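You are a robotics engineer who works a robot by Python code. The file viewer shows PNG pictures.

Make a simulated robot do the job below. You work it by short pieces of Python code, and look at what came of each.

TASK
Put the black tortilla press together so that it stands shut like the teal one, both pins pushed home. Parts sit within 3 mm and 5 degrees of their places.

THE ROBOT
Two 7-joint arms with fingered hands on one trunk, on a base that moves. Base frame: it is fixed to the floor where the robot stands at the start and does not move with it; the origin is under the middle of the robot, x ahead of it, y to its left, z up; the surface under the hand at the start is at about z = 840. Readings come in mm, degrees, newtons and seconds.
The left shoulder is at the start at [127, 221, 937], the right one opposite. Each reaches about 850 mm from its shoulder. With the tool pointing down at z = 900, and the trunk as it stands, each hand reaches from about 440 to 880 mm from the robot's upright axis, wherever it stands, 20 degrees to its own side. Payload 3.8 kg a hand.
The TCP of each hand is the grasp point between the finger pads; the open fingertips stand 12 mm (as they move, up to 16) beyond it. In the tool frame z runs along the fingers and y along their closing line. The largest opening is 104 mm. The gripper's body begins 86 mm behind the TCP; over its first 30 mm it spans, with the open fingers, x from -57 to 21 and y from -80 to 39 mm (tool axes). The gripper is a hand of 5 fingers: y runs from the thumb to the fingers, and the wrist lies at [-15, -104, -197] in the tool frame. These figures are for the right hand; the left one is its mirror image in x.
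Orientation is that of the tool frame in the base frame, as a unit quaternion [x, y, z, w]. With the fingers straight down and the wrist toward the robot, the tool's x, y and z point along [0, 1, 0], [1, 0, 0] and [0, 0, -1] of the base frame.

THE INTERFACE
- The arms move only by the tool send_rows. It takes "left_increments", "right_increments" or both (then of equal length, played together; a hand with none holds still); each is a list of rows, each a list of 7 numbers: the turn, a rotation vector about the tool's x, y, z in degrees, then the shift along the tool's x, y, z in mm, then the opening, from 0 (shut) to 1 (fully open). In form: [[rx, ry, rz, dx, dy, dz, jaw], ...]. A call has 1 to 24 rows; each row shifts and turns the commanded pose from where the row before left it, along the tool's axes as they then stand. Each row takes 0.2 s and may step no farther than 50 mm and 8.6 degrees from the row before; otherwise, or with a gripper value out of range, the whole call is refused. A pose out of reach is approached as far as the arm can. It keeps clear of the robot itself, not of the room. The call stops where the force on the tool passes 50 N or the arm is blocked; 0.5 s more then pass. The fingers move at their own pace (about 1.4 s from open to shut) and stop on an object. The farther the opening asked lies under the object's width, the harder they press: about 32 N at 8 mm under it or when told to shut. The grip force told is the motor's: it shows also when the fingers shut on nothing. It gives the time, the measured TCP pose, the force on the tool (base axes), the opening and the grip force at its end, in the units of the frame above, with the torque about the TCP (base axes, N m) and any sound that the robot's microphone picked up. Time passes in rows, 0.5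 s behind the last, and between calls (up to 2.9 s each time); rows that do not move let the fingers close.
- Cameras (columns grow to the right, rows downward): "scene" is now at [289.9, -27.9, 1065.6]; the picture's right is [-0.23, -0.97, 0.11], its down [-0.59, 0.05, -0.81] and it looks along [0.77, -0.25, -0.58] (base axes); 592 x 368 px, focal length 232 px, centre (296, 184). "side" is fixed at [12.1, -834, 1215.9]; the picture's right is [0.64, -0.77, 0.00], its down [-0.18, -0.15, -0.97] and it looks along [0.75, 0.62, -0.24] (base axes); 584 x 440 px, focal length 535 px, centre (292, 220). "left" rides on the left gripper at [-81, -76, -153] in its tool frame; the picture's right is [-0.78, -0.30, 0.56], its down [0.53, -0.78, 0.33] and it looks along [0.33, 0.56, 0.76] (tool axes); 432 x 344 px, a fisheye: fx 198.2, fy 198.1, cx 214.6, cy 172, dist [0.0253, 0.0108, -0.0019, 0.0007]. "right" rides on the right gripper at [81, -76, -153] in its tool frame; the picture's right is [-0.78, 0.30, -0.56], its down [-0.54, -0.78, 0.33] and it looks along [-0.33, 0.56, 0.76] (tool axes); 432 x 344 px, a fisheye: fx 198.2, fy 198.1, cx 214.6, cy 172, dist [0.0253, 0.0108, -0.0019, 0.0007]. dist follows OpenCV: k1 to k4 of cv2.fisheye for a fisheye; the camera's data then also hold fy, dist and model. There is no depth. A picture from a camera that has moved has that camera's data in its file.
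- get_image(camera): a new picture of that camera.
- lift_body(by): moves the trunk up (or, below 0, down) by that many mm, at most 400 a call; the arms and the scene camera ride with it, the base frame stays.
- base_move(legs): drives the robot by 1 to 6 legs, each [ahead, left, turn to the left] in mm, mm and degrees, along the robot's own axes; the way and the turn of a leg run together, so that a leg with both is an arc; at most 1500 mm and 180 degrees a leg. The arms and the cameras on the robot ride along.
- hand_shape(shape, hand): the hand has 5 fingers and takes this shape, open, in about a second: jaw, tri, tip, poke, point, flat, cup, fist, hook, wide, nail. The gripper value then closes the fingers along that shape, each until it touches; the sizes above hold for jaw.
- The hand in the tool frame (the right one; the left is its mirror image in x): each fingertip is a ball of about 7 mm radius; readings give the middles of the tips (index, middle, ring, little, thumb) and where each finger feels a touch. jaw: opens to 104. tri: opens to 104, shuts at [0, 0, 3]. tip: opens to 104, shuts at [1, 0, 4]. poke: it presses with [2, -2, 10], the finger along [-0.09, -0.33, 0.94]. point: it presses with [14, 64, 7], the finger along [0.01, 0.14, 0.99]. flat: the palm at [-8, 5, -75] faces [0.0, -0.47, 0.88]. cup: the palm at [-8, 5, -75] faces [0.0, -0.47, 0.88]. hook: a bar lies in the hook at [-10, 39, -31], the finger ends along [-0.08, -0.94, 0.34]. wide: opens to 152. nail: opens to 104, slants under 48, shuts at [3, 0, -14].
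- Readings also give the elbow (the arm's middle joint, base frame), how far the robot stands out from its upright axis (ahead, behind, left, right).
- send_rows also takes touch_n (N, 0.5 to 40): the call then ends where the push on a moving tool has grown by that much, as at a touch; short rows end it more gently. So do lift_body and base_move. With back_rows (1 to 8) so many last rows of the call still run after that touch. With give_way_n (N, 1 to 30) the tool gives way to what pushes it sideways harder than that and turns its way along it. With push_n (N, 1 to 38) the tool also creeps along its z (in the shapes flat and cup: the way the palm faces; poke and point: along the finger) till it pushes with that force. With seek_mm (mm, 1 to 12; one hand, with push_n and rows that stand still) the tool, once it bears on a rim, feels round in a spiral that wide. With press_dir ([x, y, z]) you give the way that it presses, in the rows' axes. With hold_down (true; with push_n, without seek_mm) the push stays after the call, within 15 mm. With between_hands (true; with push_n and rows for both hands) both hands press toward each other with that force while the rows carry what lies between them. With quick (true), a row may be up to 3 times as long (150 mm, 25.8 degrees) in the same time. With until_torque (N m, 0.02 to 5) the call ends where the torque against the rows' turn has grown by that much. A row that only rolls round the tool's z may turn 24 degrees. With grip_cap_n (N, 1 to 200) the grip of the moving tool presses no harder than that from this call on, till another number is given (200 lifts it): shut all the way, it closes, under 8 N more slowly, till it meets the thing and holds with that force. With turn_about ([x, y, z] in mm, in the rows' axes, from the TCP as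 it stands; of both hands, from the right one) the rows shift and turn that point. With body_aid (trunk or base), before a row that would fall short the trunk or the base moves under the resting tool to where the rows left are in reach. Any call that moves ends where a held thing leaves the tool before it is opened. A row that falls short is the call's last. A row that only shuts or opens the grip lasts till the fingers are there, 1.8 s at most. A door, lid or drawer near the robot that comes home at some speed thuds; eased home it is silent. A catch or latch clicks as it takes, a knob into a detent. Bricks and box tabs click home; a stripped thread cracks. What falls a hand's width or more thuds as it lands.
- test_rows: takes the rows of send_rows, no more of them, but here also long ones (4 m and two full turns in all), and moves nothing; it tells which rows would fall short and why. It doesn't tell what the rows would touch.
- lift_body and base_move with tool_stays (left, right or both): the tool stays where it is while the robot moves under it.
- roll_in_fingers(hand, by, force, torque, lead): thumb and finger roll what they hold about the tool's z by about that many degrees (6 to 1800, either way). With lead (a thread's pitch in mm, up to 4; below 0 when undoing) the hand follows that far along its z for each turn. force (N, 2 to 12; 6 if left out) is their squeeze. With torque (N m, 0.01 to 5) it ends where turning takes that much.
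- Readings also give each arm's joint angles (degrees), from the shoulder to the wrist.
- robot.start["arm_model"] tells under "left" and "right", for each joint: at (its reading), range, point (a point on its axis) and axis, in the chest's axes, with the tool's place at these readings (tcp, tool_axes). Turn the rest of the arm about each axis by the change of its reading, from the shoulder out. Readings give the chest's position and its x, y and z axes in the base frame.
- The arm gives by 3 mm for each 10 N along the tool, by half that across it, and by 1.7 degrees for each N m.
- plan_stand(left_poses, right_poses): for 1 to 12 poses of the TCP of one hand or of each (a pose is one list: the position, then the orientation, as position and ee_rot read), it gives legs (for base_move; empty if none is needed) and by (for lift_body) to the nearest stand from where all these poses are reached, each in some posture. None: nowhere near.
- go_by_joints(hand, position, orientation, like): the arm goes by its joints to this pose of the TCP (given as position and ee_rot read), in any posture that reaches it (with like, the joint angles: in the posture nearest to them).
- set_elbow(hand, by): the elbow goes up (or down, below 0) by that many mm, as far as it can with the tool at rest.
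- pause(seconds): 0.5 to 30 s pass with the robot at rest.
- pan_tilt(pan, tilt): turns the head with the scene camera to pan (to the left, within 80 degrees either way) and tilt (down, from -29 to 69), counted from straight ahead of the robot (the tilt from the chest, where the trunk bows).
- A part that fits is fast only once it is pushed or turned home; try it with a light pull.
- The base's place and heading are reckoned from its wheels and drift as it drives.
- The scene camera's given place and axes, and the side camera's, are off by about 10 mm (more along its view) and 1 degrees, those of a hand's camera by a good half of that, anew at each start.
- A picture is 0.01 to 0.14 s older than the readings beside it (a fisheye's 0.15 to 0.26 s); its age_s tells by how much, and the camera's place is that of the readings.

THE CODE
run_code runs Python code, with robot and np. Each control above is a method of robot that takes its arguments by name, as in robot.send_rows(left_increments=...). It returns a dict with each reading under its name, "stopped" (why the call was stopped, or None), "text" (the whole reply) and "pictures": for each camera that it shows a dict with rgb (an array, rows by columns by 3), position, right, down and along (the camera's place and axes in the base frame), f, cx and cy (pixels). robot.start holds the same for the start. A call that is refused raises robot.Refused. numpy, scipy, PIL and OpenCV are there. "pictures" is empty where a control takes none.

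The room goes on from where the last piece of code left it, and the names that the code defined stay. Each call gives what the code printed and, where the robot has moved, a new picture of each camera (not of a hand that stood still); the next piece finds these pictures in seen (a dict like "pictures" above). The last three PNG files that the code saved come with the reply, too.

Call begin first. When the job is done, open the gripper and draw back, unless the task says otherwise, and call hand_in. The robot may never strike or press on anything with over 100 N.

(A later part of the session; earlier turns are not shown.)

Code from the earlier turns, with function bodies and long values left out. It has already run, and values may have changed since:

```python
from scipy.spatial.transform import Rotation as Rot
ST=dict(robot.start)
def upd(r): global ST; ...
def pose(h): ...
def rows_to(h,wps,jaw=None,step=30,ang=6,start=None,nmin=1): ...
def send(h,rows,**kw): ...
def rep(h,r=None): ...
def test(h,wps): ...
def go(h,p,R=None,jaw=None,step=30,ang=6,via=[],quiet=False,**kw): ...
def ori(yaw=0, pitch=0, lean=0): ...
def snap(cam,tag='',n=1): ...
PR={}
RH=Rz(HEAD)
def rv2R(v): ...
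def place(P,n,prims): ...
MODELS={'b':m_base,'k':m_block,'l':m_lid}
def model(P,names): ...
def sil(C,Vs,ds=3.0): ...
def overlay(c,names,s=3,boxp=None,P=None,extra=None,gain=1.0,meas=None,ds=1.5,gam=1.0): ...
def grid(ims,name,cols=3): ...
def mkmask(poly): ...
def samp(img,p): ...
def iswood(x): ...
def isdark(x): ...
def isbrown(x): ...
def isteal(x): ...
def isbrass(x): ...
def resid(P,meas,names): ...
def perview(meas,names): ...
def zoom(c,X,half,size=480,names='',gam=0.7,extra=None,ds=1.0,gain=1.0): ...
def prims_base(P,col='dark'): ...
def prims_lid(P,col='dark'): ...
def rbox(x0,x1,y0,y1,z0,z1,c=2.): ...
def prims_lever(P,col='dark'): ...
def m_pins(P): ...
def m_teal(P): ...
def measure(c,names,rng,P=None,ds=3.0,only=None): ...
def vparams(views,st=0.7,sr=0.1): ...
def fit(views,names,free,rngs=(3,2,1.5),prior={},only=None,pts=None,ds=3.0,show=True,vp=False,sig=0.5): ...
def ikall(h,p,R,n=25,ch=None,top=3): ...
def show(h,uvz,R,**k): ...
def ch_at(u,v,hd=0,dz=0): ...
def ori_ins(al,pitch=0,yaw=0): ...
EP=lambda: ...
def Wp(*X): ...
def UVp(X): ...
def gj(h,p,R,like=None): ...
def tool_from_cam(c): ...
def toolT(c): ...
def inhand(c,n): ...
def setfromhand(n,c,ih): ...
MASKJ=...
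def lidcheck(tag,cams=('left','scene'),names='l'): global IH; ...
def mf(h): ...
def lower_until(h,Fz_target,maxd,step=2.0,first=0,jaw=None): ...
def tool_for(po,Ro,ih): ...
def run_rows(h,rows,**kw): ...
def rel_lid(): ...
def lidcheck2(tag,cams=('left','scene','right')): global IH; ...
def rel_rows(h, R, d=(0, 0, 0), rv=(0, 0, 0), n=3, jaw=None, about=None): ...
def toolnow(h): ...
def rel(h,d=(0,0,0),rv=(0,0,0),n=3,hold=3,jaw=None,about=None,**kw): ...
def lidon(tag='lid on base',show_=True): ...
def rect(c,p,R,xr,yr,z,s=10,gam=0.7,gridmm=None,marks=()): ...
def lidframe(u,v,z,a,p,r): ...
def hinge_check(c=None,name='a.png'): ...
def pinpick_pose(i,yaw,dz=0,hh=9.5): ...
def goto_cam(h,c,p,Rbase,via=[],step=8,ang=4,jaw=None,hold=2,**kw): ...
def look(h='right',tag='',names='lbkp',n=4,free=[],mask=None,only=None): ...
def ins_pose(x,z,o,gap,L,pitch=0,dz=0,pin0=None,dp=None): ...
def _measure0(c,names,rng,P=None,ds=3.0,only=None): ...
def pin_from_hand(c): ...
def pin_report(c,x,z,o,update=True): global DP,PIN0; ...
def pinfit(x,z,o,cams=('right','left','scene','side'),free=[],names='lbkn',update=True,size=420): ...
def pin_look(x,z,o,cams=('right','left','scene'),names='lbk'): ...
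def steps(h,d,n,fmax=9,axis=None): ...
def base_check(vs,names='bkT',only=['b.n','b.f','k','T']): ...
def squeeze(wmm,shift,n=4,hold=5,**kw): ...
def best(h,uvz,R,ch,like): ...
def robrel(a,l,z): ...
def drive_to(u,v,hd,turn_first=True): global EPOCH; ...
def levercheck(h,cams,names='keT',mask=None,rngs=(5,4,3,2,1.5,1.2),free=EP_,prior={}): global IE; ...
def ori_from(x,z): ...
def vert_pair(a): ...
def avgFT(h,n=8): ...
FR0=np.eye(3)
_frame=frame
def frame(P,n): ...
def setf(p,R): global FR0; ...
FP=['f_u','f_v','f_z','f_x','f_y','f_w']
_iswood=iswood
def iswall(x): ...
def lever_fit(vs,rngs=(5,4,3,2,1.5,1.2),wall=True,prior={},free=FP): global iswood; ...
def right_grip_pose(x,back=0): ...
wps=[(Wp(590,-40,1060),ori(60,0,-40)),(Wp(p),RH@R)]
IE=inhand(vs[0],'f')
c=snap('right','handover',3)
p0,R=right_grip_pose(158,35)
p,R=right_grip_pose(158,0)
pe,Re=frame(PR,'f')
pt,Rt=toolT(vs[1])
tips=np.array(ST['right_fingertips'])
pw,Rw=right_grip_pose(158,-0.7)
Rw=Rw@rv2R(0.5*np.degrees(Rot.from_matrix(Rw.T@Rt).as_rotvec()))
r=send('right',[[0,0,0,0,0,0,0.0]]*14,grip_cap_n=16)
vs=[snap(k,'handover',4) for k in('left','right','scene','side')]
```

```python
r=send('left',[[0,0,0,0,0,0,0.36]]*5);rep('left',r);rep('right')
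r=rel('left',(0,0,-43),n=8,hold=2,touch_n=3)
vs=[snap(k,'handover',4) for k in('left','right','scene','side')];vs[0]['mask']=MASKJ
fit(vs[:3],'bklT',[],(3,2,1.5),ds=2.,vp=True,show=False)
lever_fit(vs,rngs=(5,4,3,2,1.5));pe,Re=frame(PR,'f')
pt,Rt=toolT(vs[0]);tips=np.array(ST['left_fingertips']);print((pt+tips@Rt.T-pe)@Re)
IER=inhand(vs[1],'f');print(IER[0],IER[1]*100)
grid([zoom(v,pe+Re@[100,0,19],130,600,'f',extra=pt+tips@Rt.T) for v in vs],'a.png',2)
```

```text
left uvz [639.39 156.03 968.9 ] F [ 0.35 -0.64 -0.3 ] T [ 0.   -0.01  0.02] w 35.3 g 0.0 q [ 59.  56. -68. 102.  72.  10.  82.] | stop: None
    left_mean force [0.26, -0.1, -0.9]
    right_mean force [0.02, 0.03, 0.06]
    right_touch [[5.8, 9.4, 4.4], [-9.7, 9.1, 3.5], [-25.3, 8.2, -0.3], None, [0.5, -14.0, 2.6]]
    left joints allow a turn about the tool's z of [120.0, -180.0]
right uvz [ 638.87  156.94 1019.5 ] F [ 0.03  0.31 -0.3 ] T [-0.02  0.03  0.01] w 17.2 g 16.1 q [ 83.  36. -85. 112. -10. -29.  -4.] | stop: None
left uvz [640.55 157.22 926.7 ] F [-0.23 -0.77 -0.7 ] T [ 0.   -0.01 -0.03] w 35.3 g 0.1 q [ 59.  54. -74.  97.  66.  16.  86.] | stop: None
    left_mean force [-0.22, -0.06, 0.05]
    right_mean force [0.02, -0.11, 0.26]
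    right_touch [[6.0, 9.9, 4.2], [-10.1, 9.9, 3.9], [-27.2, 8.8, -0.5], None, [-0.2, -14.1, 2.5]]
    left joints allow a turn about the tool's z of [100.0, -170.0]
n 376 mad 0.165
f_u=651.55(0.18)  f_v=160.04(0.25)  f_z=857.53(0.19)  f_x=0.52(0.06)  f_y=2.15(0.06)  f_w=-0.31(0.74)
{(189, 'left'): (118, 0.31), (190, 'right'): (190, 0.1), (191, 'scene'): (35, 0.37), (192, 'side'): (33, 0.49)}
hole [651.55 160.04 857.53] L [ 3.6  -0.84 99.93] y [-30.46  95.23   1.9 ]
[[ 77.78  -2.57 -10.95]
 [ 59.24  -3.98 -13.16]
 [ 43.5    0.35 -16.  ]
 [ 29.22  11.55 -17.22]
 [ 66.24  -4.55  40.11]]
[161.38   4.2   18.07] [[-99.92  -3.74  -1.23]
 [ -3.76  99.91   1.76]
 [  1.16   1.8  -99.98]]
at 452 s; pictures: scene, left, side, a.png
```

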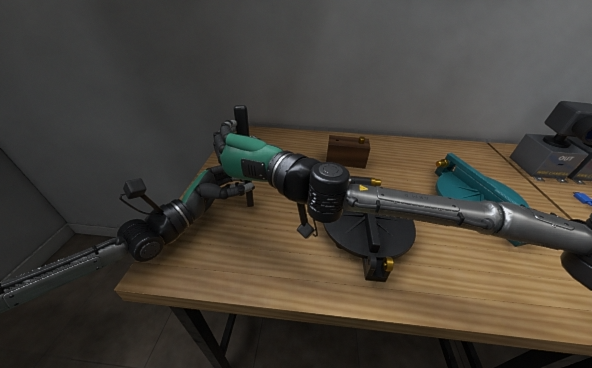

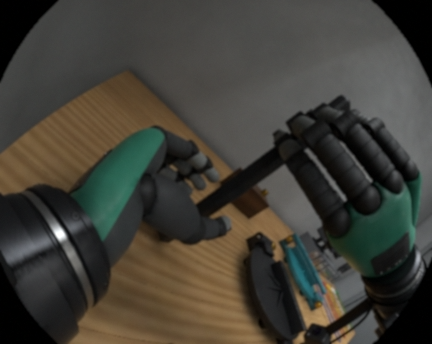

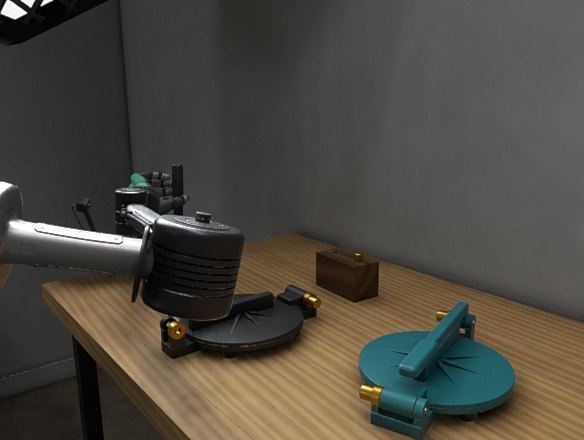

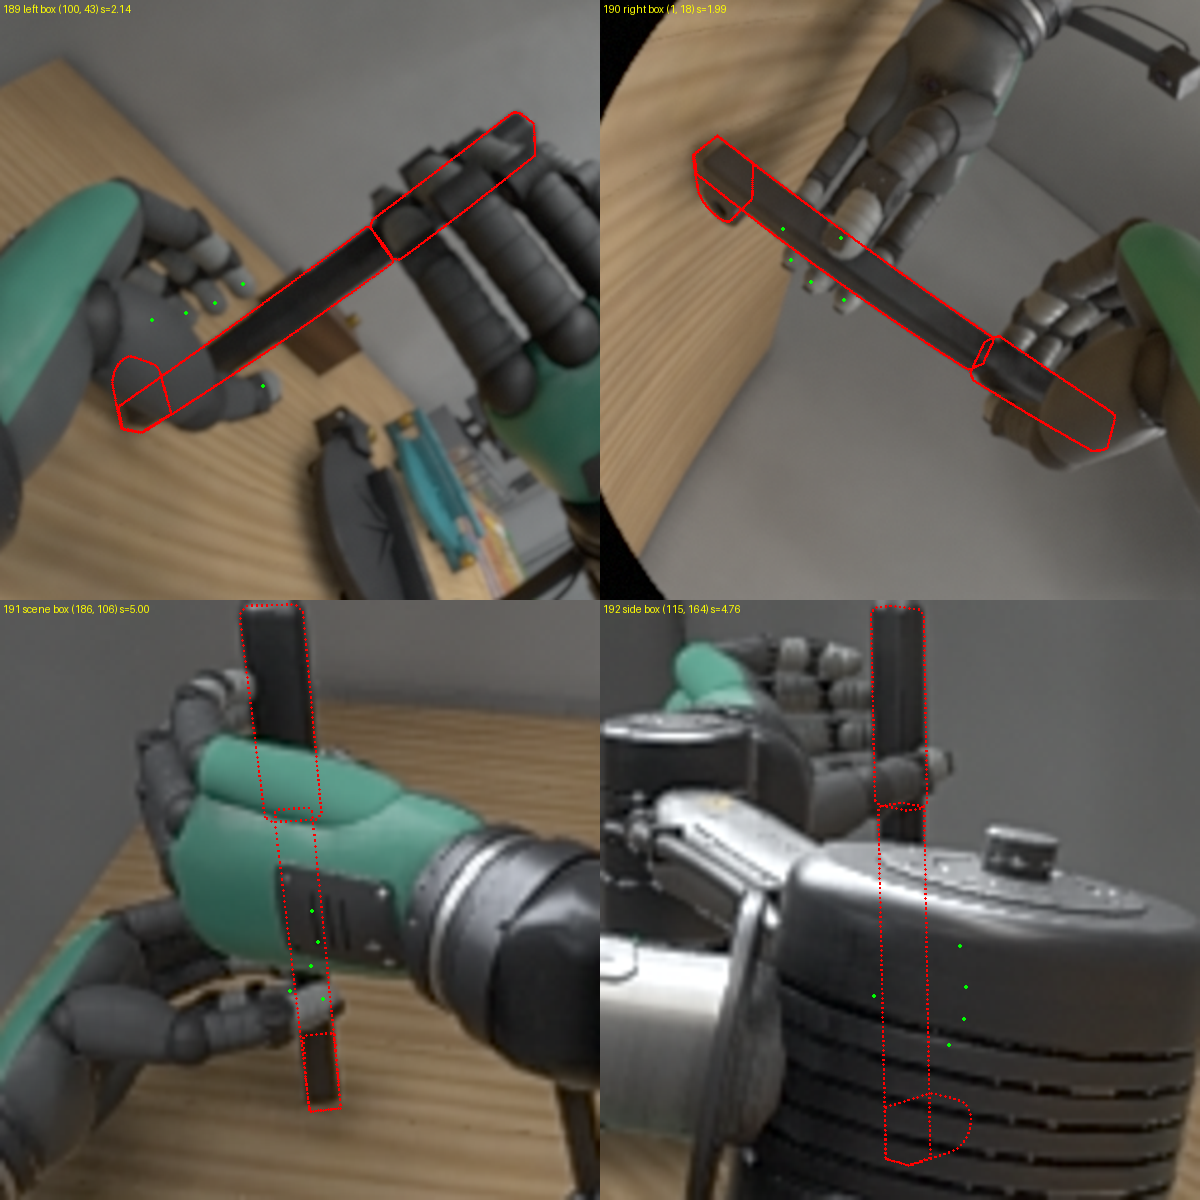

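```python
Rlg=np.array([-Re[:,0],-Re[:,2],-Re[:,1]]).T@rv2R([0,0,2.5])
r=goto_cam('left',vs[0],pe+Re@[65,2.6,18.9],RH@Rlg,step=2,ang=1.5,hold=1)
r=send('left',[[0,0,0,0,0,0,0.0]]*13,grip_cap_n=16);rep('left',r);rep('right')
vs=[snap(k,'handover',4) for k in('left','right','scene')];vs[0]['mask']=MASKJ
fit(vs[:3],'bklT',[],(3,2,1.5),ds=2.,vp=True,show=False)
lever_fit(vs,rngs=(3,2,1.5));pe,Re=frame(PR,'f')
IE=inhand(vs[0],'f');print(IE[0],IE[1]*100)
grid([zoom(v,pe+Re@[100,0,19],130,600,'f') for v in vs[:2]],'a.png',2)
```

```text
left uvz [632.65 158.99 924.1 ] F [ 0.   0.  -0.1] T [ 0.01  0.04 -0.03] w 35.3 g 0.1 q [ 67.  56. -82.  97.  59.  16.  98.] | stop: None
    right_touch [[6.4, 10.0, 4.5], [-9.8, 10.4, 3.2], [-27.1, 8.8, -0.5], None, [-0.3, -14.3, 2.7]]
    left joints allow a turn about the tool's z of [100.0, -40.0]
left uvz [632.55 158.97 924.1 ] F [-0.47  0.71  0.5 ] T [-0.01 -0.03  0.01] w 9.5 g 16.0 q [ 67.  56. -82.  97.  59.  16.  98.] | stop: None
    left_mean force [-0.1, 0.25, 0.02]
    left_touch [[-5.9, 7.9, 3.9], [11.9, 7.4, 2.7], [26.6, 5.5, -0.4], None, [0.0, -7.9, 3.3]]
    right_mean force [0.07, -0.05, -0.02]
    right_touch [[5.4, 10.0, 4.6], [-9.8, 10.0, 4.9], [-27.0, 9.4, 0.1], None, [-0.3, -14.3, 3.1]]
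    left joints allow a turn about the tool's z of [100.0, -40.0]
right uvz [ 638.99  156.86 1019.5 ] F [0.88 0.61 0.  ] T [0.01 0.02 0.  ] w 16.6 g 15.9 q [ 83.  36. -85. 112. -10. -29.  -4.] | stop: None
n 260 mad 0.199
f_u=647.49(0.16)  f_v=158.59(0.17)  f_z=858.77(0.18)  f_x=0.26(0.06)  f_y=3.40(0.06)  f_w=0.25(0.47)
{(193, 'left'): (124, 0.31), (194, 'right'): (105, 0.11), (195, 'scene'): (31, 0.26)}
hole [647.49 158.59 858.77] L [ 5.78 -0.36 99.83] y [-31.36  94.93   2.16]
[64.95 12.74  2.38] [[-99.77   0.51  -6.77]
 [  6.77  -1.1  -99.76]
 [ -0.59 -99.99   1.06]]
at 456 s; pictures: scene, left, side, a.png
```

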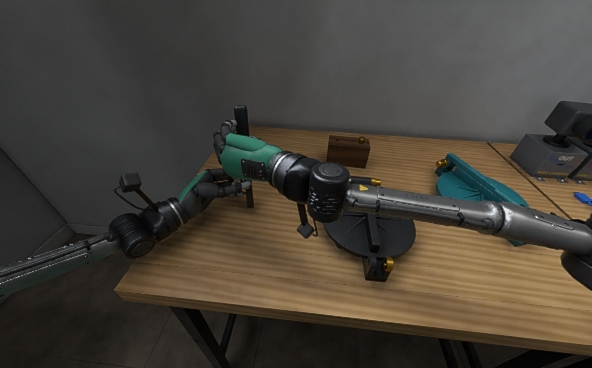

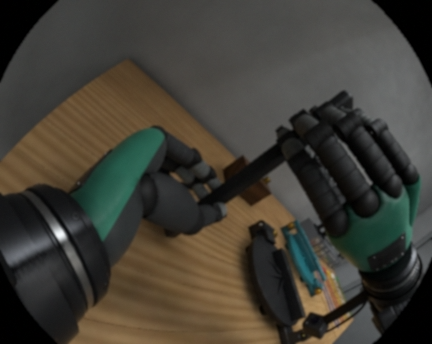

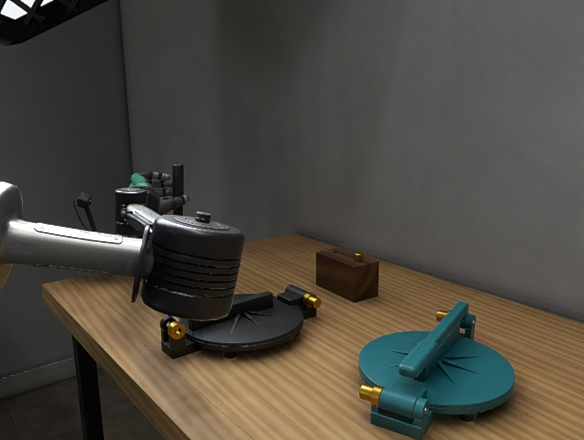

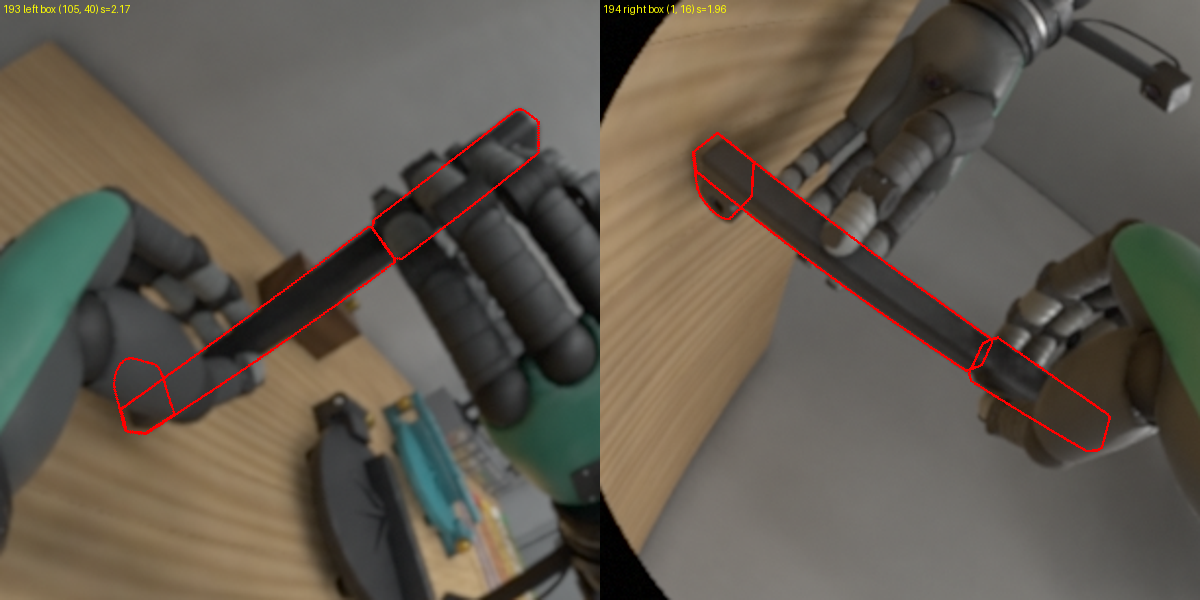

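```python
r=send('right',[[0,0,0,0,0,0,0.42]]*5);rep('right',r)
r=rel('right',-Re[:,0]*51,n=9,hold=2,touch_n=3);print(UVp(ST['right_elbow']))
vs=[snap(k,'handover',4) for k in('left','right','scene','side')];vs[0]['mask']=MASKJ
fit(vs[:3],'bklT',[],(3,2,1.5),ds=2.,vp=True,show=False)
lever_fit(vs,rngs=(5,4,3,2,1.5));pe,Re=frame(PR,'f')
pt,Rt=toolT(vs[1]);tips=np.array(ST['right_fingertips']);print((pt+tips@Rt.T-pe)@Re)
IER=inhand(vs[1],'f');print(IER[0],IER[1]*100)
grid([zoom(v,pe+Re@[110,0,19],130,600,'f',extra=pt+tips@Rt.T) for v in vs],'a.png',2)
```

```text
right uvz [ 638.29  155.88 1021.6 ] F [1.17 0.27 1.1 ] T [-0.02  0.01 -0.02] w 42.0 g 0.0 q [ 83.  37. -85. 112. -10. -29.  -4.] | stop: None
    left_mean force [-0.08, 0.12, 0.06]
    left_touch [[-5.6, 9.3, 4.2], [10.2, 7.6, 3.9], [26.2, 5.7, -0.3], None, [0.7, -7.8, 3.5]]
    right_mean force [0.15, -0.07, -0.79]
    right joints allow a turn about the tool's z of [40.0, -230.0]
right uvz [633.68 155.84 969.6 ] F [ 0.79 -0.33 -0.2 ] T [ 0.   -0.01 -0.01] w 42.0 g 0.0 q [ 74.  36. -83. 109. -22. -27.  -1.] | stop: None
    left_mean force [-0.19, 0.06, -0.12]
    left_touch [[-6.9, 9.0, 3.2], [10.5, 6.9, 4.3], [27.7, 4.8, -0.3], None, [-0.3, -6.8, 3.3]]
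    right_mean force [-0.23, -0.25, 0.24]
    right joints allow a turn about the tool's z of [30.0, -220.0]
[ 416.78 -332.26 1008.7 ]
n 404 mad 0.121
f_u=645.79(0.19)  f_v=158.04(0.28)  f_z=861.15(0.10)  f_x=0.80(0.09)  f_y=7.09(0.06)  f_w=-1.78(0.59)
{(196, 'left'): (143, 0.09), (197, 'right'): (149, 0.1), (198, 'scene'): (82, 0.3), (199, 'side'): (30, 0.96)}
hole [645.79 158.04 861.15] L [12.18 -1.51 99.24] y [-27.75  95.95   4.87]
[[ 98.16  31.64  21.15]
 [116.08  33.13  22.23]
 [131.09  33.92  27.95]
 [146.07  36.95  40.99]
 [109.03 -26.61  19.79]]
[108.37   3.81  14.26] [[-99.32  -6.99  -9.27]
 [ -7.36  99.66   3.69]
 [  8.98   4.35 -99.5 ]]
at 462 s; pictures: scene, right, side, a.png
```

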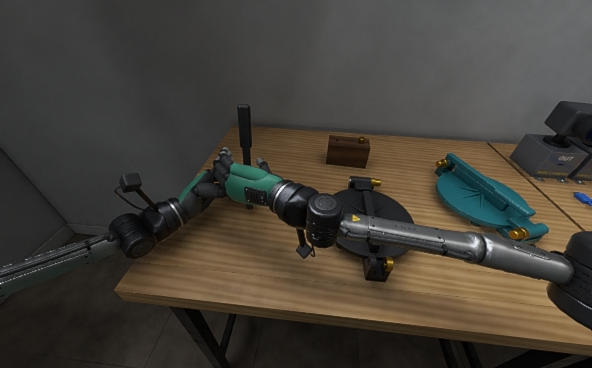

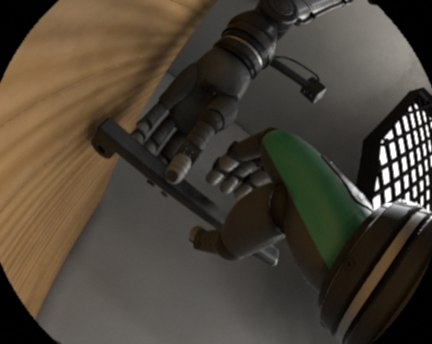

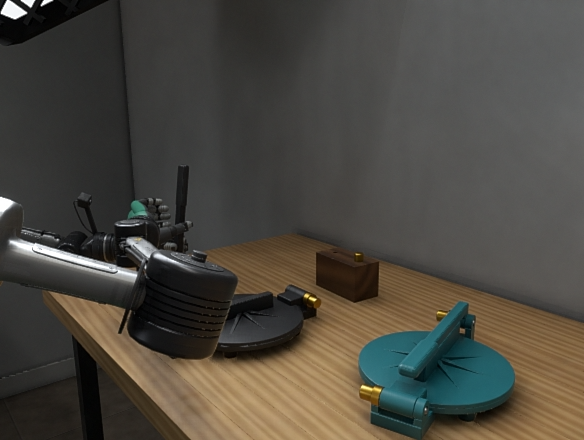

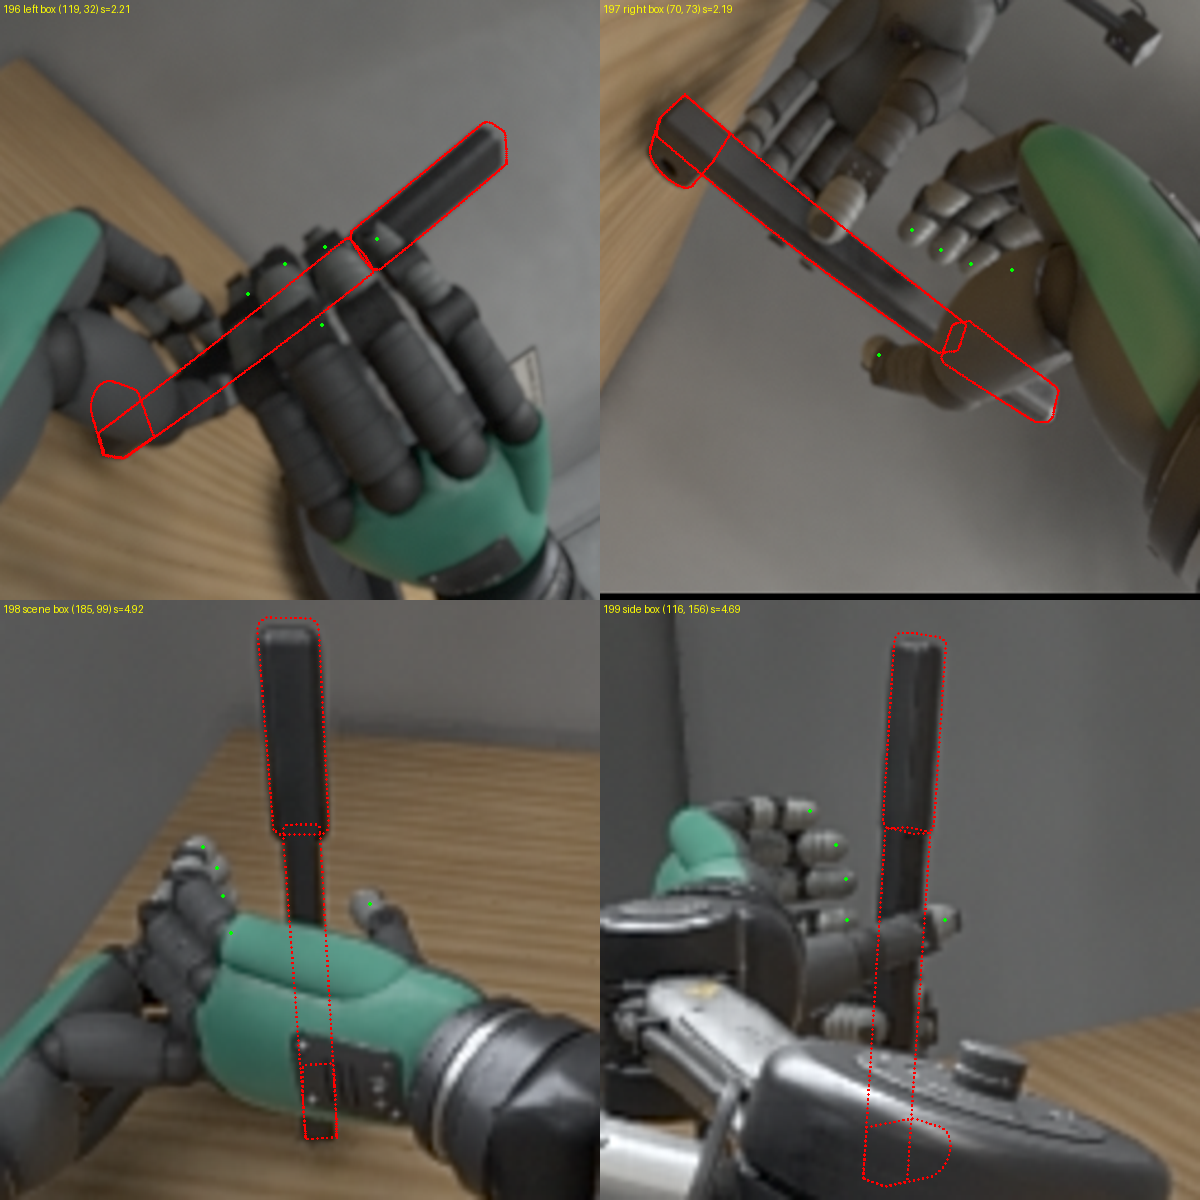

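```python
pw,Rw=right_grip_pose(108,-1.0);Rw=Rw@rv2R([0,0,-2.5])
r=goto_cam('right',vs[1],pw,RH@Rw,step=2,ang=2,hold=1)
r=send('right',[[0,0,0,0,0,0,0.0]]*13,grip_cap_n=16);rep('right',r)
t=r.get('right_touch',[None]*5)
if sum(x is not None for x in t)>=3 and 6<r['right_width']<16:
    r=send('left',[[0,0,0,0,0,0,0.42]]*5);rep('left',r)
    r=send('left',[[0,0,0,0,0,-10,0.42]]*7+[[0,0,0,0,0,0,0.42]]*2,touch_n=4);rep('left',r)
vs=[snap(k,'handover',4) for k in('left','right','scene','side')];vs[0]['mask']=MASKJ
fit(vs[:3],'bklT',[],(3,2,1.5),ds=2.,vp=True,show=False)
lever_fit(vs,rngs=(5,4,3,2,1.5));pe,Re=frame(PR,'f')
IER=inhand(vs[1],'f');print(IER[0],IER[1]*100)
grid([zoom(v,pe+Re@[110,0,19],130,600,'f') for v in vs],'a.png',2)
```

```text
right uvz [638.76 153.42 970.3 ] F [-0.07 -0.12 -0.7 ] T [-0.    0.01  0.01] w 42.0 g 0.1 q [ 78.  35. -85. 110. -14. -31.  -1.] | stop: None
    left_touch [[-7.4, 9.4, 4.1], [9.9, 6.6, 4.5], [27.0, 5.0, 0.4], None, [0.3, -6.6, 3.7]]
    right joints allow a turn about the tool's z of [130.0, -220.0]
right uvz [638.66 153.4  970.  ] F [-0.13 -0.34 -0.1 ] T [-0.05 -0.01  0.04] w 8.1 g 15.7 q [ 78.  35. -85. 110. -14. -31.  -1.] | stop: None
    left_mean force [-0.13, 0.21, 0.18]
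    left_touch [[-6.9, 8.7, 4.6], [10.2, 7.3, 3.6], [26.9, 4.2, 0.3], None, [-0.1, -6.7, 3.4]]
    right_mean force [0.1, -0.15, 0.04]
    right_touch [[7.4, 6.8, 3.5], [-10.1, 4.4, 3.2], [-27.6, 3.8, -0.8], None, [-0.8, -10.3, 3.4]]
    right joints allow a turn about the tool's z of [130.0, -220.0]
left uvz [633.78 159.87 923.9 ] F [0.1  0.02 0.4 ] T [-0.03 -0.01  0.  ] w 41.1 g 0.0 q [ 67.  56. -82.  97.  59.  16.  98.] | stop: None
    left_mean force [0.0, 0.16, -0.94]
    right_mean force [-0.12, -0.23, -0.16]
    right_touch [[8.2, 8.4, 5.0], [-9.6, 6.3, 2.8], [-27.7, 5.1, -0.9], None, [1.2, -8.8, 3.2]]
    left joints allow a turn about the tool's z of [100.0, -40.0]
left uvz [611.09 226.57 925.5 ] F [-0.43  0.52 -0.4 ] T [ 0.03  0.03 -0.01] w 41.0 g 0.0 q [ 74.  65. -91.  97.  48.  25. 113.] | stop: None
    left_mean force [-0.08, 0.22, -0.31]
    right_mean force [-0.29, 0.6, -0.29]
    right_touch [[6.0, 7.0, 4.2], [-10.4, 4.6, 3.4], [-27.8, 3.5, -0.5], None, [-0.1, -8.7, 3.2]]
    left joints allow a turn about the tool's z of [100.0, -40.0]
n 439 mad 0.144
f_u=642.32(0.13)  f_v=167.66(0.21)  f_z=860.20(0.10)  f_x=5.36(0.08)  f_y=8.80(0.05)  f_w=1.28(0.55)
{(200, 'left'): (195, 0.11), (201, 'right'): (147, 0.1), (202, 'scene'): (74, 0.26), (203, 'side'): (23, 0.16)}
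hole [642.32 167.66 860.2 ] L [15.23 -9.06 98.42] y [-32.08  93.73  13.6 ]
[107.89  13.08  19.53] [[-99.22 -12.39  -0.93]
 [-12.31  99.06  -6.02]
 [  1.66  -5.86 -99.81]]
at 473 s; pictures: scene, right, left, side, a.png
```

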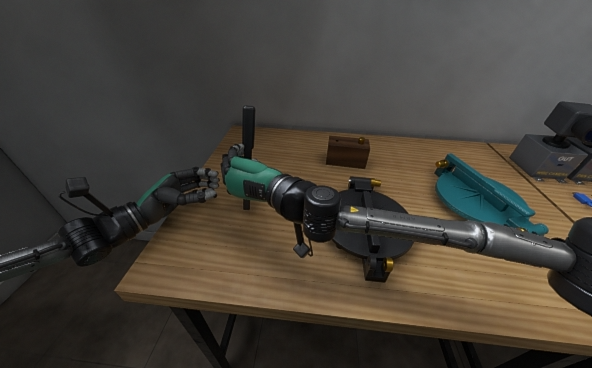

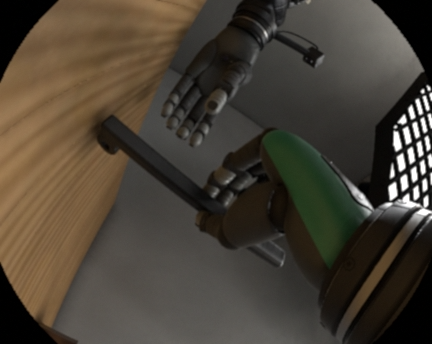

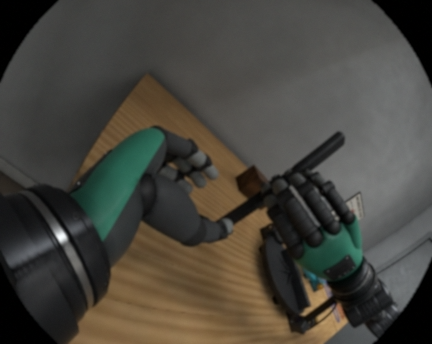

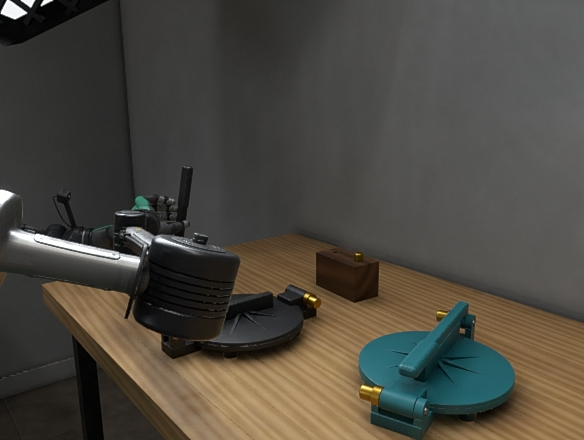

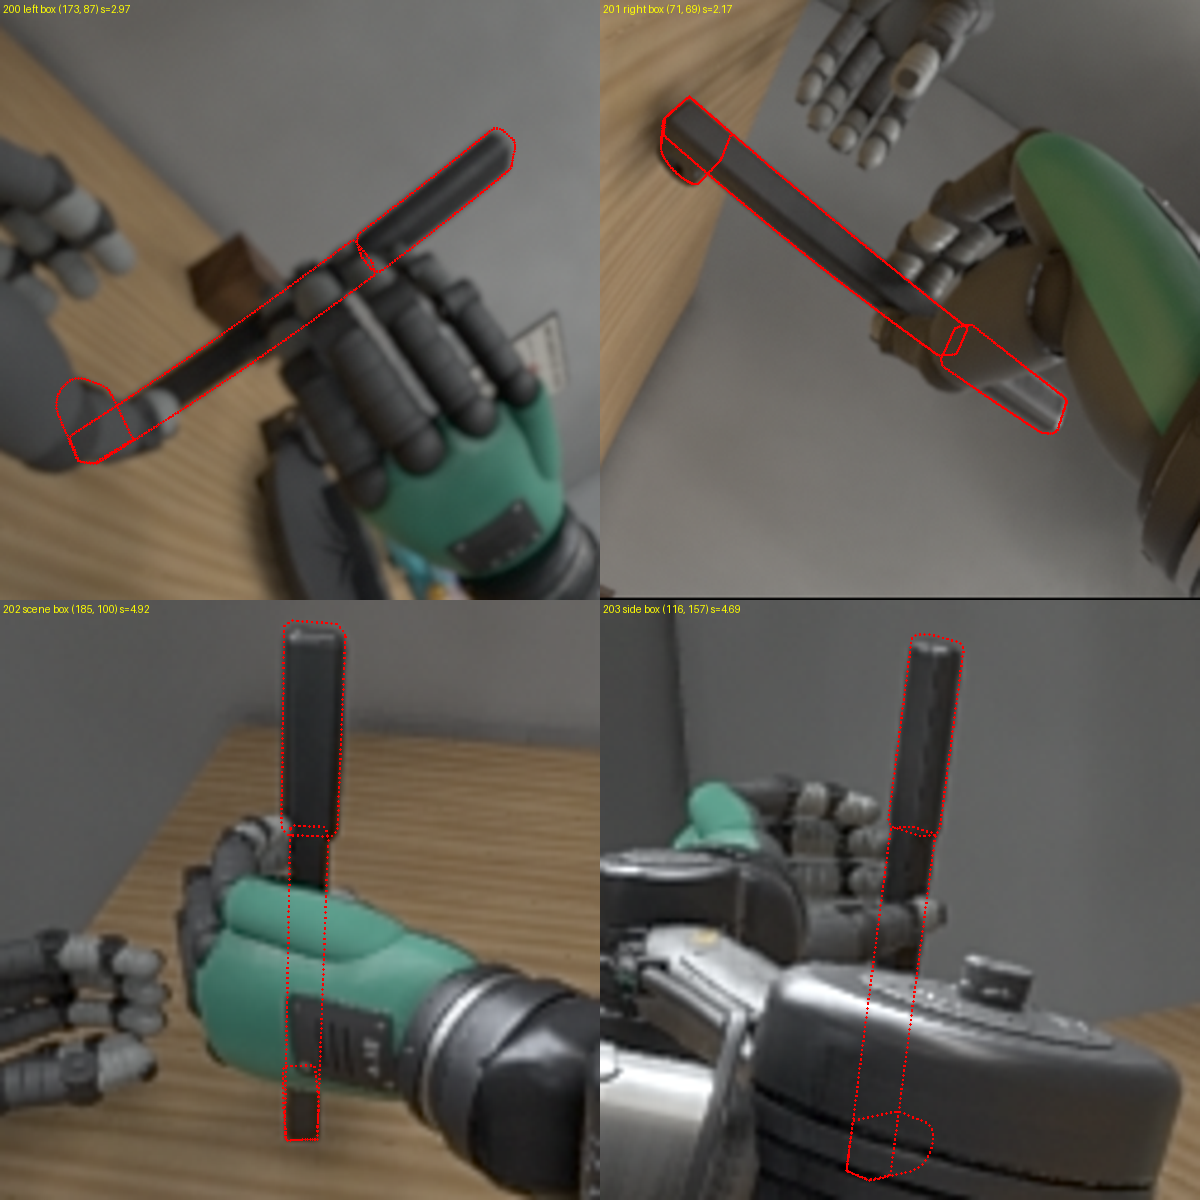

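```python
go('left',Wp(600,300,1010),ori(0,0,-30),via=[(Wp(595,275,960),pose('left')[1])],step=20,ang=6)
pb,Rb=frame(PR,'b')
def lever_target(dx=0,dy=0,dz=0,pitch=0):
    pb,Rb=frame(PR,'b');return pb+Rb@[-122+dx,dy,41.3+dz],Rb@rv2R([0,-pitch,0])
pt,Rt=toolT(vs[1])
pT,RT=tool_for(*lever_target(dz=45),IER)
wps=[(pt+[0,0,35],Rt),(np.array([625,60,990]),RT),(pT,RT)]
print(test('right',[(Wp(p),RH@R) for p,R in wps]).split('\n')[0])
rows=rows_to('right',wps,step=10,ang=4,start=(pt,Rt));r=run_rows('right',rows);print(UVp(ST['right_elbow']))
go('left',Wp(570,90,940),ori(-20,0,0),step=20,jaw=0.3)
upd(robot.pan_tilt(pan=-25,tilt=40));upd(robot.pause(seconds=0.5))
def rel_lever():
    pb,Rb=frame(PR,'b');pe,Re=frame(PR,'f')
    print('LEVER hole off',Rb.T@(pe-pb)-[-122,0,41.3],'rot',np.degrees(Rot.from_matrix(Rb.T@Re).as_rotvec()),'end y',(Rb.T@(pe+Re@[220,0,19]-pb))[1].round(1))
def lever_look(cams=('right','left','scene','side'),held=True,rngs=(4,3,2,1.5,1.2),ctr=60,half=110):
    global IER
    vs=[snap(k,'lever',4) for k in cams]
    for v in vs:
        if v['cam']=='left':v['mask']=MASKJ
    if held:
        pt,Rt=toolT(vs[0]);setf(pt+Rt@IER[0],Rt@IER[1])
    fit([v for v in vs if v['cam']!='side'],'bklTf',[],(3,2,1.5),ds=2.,vp=True,show=False,only=['b.','k.','l.','T.'])
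    if held:
        pt,Rt=toolT(vs[0]);setf(pt+Rt@IER[0],Rt@IER[1])
    pe,Re=frame(PR,'f')
    grid([zoom(v,pe+Re@[ctr,0,19],half,600,'f') for v in vs],'a.png',2);return vs
vs=lever_look()
```

```text
left uvz [600.01 296.37 996.4 ] F [-0.43 -0.82 -0.4 ] T [ 0.03 -0.01  0.01] w 41.0 g 0.1 q [ 141.   61. -144.   95.  -20.   29.  174.] | stop: None
    left hand out of reach, approached as far as the arm can row 13 (row 13: joint 3, 7 at its end (1 is at the shoulder); short by 4.0 mm and 5.0 degrees)
    right_touch [[6.8, 7.4, 5.4], [-9.7, 5.9, 3.7], [-27.7, 5.9, 0.0], None, [0.2, -9.3, 2.7]]
    left joints allow a turn about the tool's z of [100.0, 0.0]
   err [  0.18  -6.06 -13.6 ] 15.99
every row is in reach
right uvz [ 601.95 -112.58  948.5 ] F [ 0.34  0.28 -4.9 ] T [ 0.01 -0.03  0.  ] w 8.6 g 15.7 q [105.  57. -93.  93. 120. -71. -56.] | stop: None
    right_touch [[7.3, 7.1, 4.8], [-11.2, 6.0, 4.0], [-28.0, 5.5, -0.2], None, [0.0, -9.0, 3.5]]
    right joints allow a turn about the tool's z of [210.0, -120.0]
[ 381.9  -420.32 1142.6 ]
left uvz [598.26 277.29 990.5 ] F [-0.97 -0.22 -0.4 ] T [-0.    0.01  0.  ] w 30.1 g 0.1 q [ 142.   58. -146.   98.  -21.   26.  173.] | stop: None
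    left hand out of reach, approached as far as the arm can row 2 (row 2: joint 3, 7 at its end (1 is at the shoulder); short by 19.0 mm and 5.0 degrees)
    right_touch [[7.8, 7.2, 3.7], [-10.5, 6.7, 3.9], [-28.1, 6.5, 0.2], None, [-0.1, -9.2, 2.5]]
    left joints allow a turn about the tool's z of [110.0, 0.0]
   err [ 27.89 184.93  50.5 ] 46.1
at 488 s; pictures: scene, right, left, side, a.png
```

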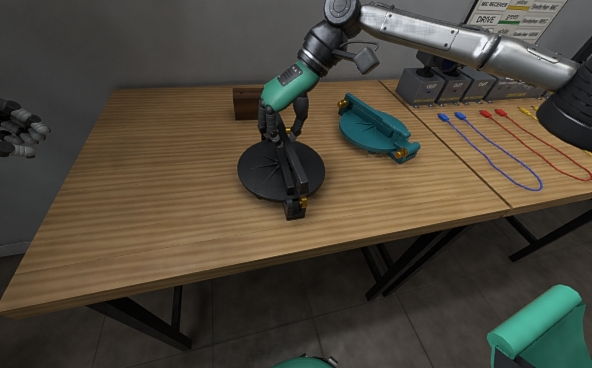

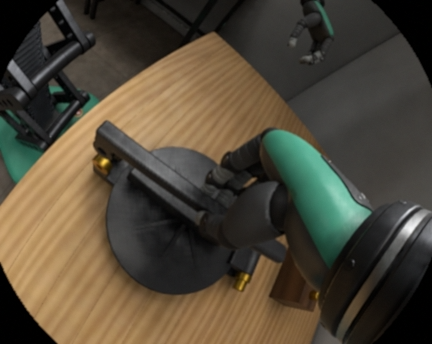

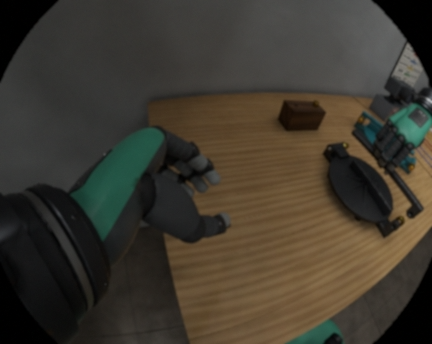

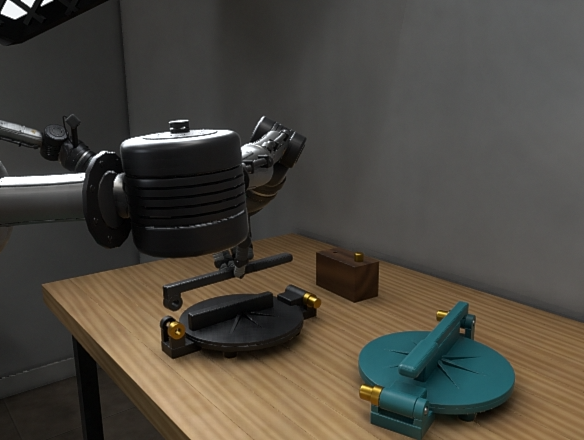

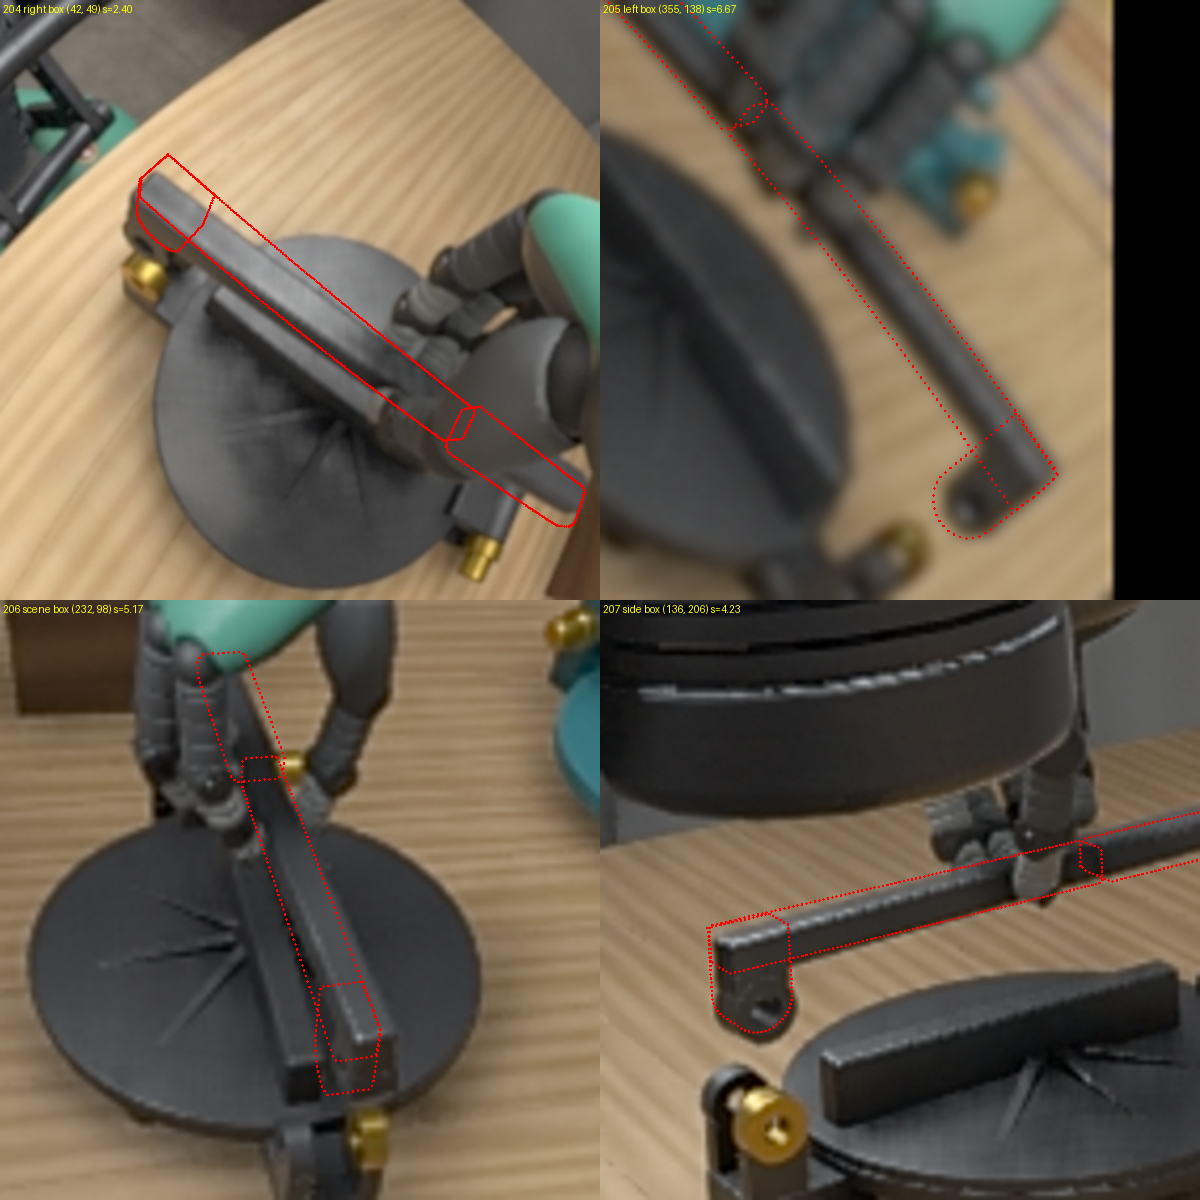

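```python
gj('left',Wp(600,270,1020),ori(-10,0,0),like=[100,60,-78,105,80,-70,25])
go('left',Wp(560,110,930),ori(-25,0,-15),step=20,jaw=0.3);upd(robot.pause(seconds=0.5))
def lever_meas(held=True,cams=('right','left','scene','side'),rngs=(5,4,3,2,1.5,1.2),ctr=60,half=110,prior={},free=FP):
    global IER
    vs=lever_look(cams,held)
    meas=fit(vs,'fbl',free,rngs,prior,ds=1.0,only=['f.']);perview(meas,'fbl');rel_lever()
    if held:IER=inhand(vs[0],'f');print(IER[0],IER[1][:,0]*100,IER[1][:,1]*100)
    pe,Re=frame(PR,'f');grid([zoom(v,pe+Re@[ctr,0,10],half,600,'f') for v in vs],'a.png',2);return vs
vs=lever_meas()
```

```text
left uvz [ 599.25  273.41 1019.9 ] F [ 0.02 -0.51 -0.5 ] T [ 0.01  0.03 -0.03] w 30.2 g 0.1 q [ 99.  56. -74. 101.  78. -72.  25.] | stop: None
    right_touch [[7.8, 6.7, 4.2], [-10.8, 6.0, 2.9], [-28.3, 5.9, 0.8], None, [-0.1, -9.7, 3.3]]
left uvz [564.57 111.15 930.8 ] F [-0.3   0.85 -0.1 ] T [ 0.01 -0.01  0.05] w 30.2 g 0.0 q [ 87.  47. -76. 107.  79. -58.  30.] | stop: None
    right_touch [[5.9, 7.5, 4.4], [-10.5, 6.0, 3.0], [-26.4, 3.3, -1.2], None, [0.0, -8.8, 1.7]]
    left joints allow a turn about the tool's z of [140.0, -170.0]
   err [ 4.25 -1.18  0.8 ] 0.34
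n 516 mad 0.132
f_u=494.22(0.11)  f_v=-118.01(0.17)  f_z=919.13(0.07)  f_x=-4.69(0.50)  f_y=-3.33(0.04)  f_w=-0.81(0.04)
{(208, 'right'): (104, 0.09), (209, 'left'): (230, 0.18), (210, 'scene'): (18, 0.19), (211, 'side'): (164, 0.12)}
LEVER hole off [ 1.41 -0.69 36.63] rot [-4.7  -3.37 -0.66] end y -1.1
[107.95  13.92  26.76] [-98.96 -13.79  -3.99] [-13.89  99.     2.41]
at 494 s; pictures: scene, left, side, a.png
```

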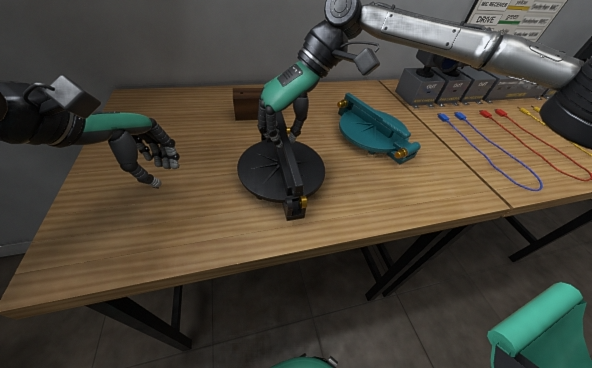

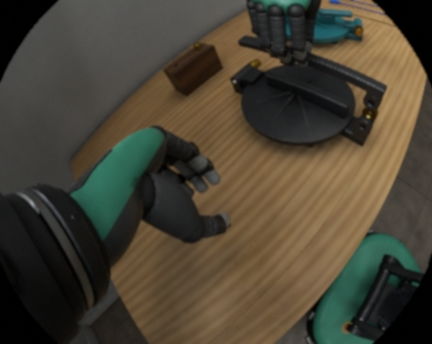

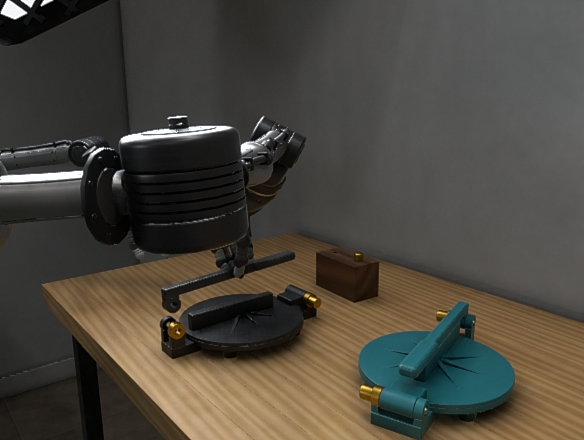

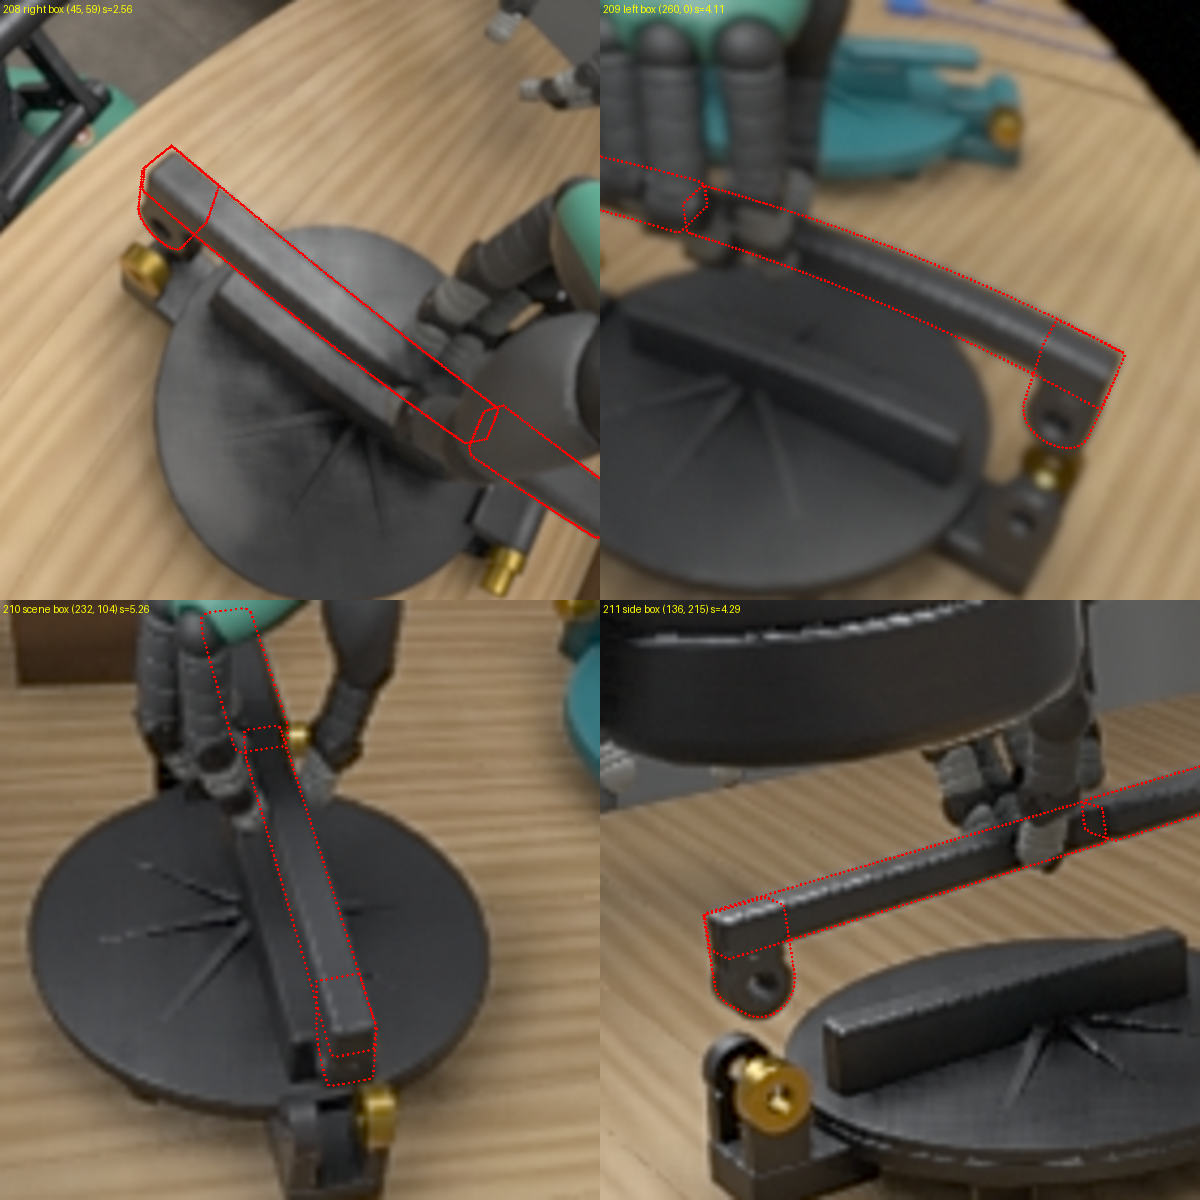

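```python
def lever_go(vs,step=3,ang=1.5,hold=2,touch=3,**k):
    pT,RT=tool_for(*lever_target(**k),IER)
    return goto_cam('right',vs[0],pT,RH@RT,step=step,ang=ang,hold=hold,touch_n=touch)
r=lever_go(vs,dz=24,pitch=1.0)
vs=lever_meas()
```

```text
right uvz [ 601.56 -112.67  930.8 ] F [-0.42 -0.4  -4.6 ] T [ 0.02 -0.01  0.03] w 7.5 g 16.4 q [102.  58. -93.  92. 125. -69. -61.] | stop: None
    left_mean force [0.18, -0.06, 0.35]
    right_mean force [0.19, 0.33, -4.95]
    right_touch [[7.4, 6.7, 4.4], [-10.9, 5.6, 2.6], [-28.2, 4.1, 0.1], None, [0.1, -9.9, 3.4]]
    right joints allow a turn about the tool's z of [230.0, -120.0]
n 472 mad 0.135
f_u=492.30(0.08)  f_v=-123.31(0.34)  f_z=909.06(0.08)  f_x=0.81(0.98)  f_y=1.94(0.07)  f_w=3.30(0.05)
{(212, 'right'): (146, 0.11), (213, 'left'): (197, 0.14), (214, 'scene'): (14, 0.22), (215, 'side'): (115, 0.15)}
LEVER hole off [-0.58 -5.95 26.55] rot [1.01 0.79 3.1 ] end y 5.7
[107.85   7.71  23.3 ] [-99.66  -8.17  -0.52] [-8.17 99.66  0.97]
at 496 s; pictures: scene, right, side, a.png
```

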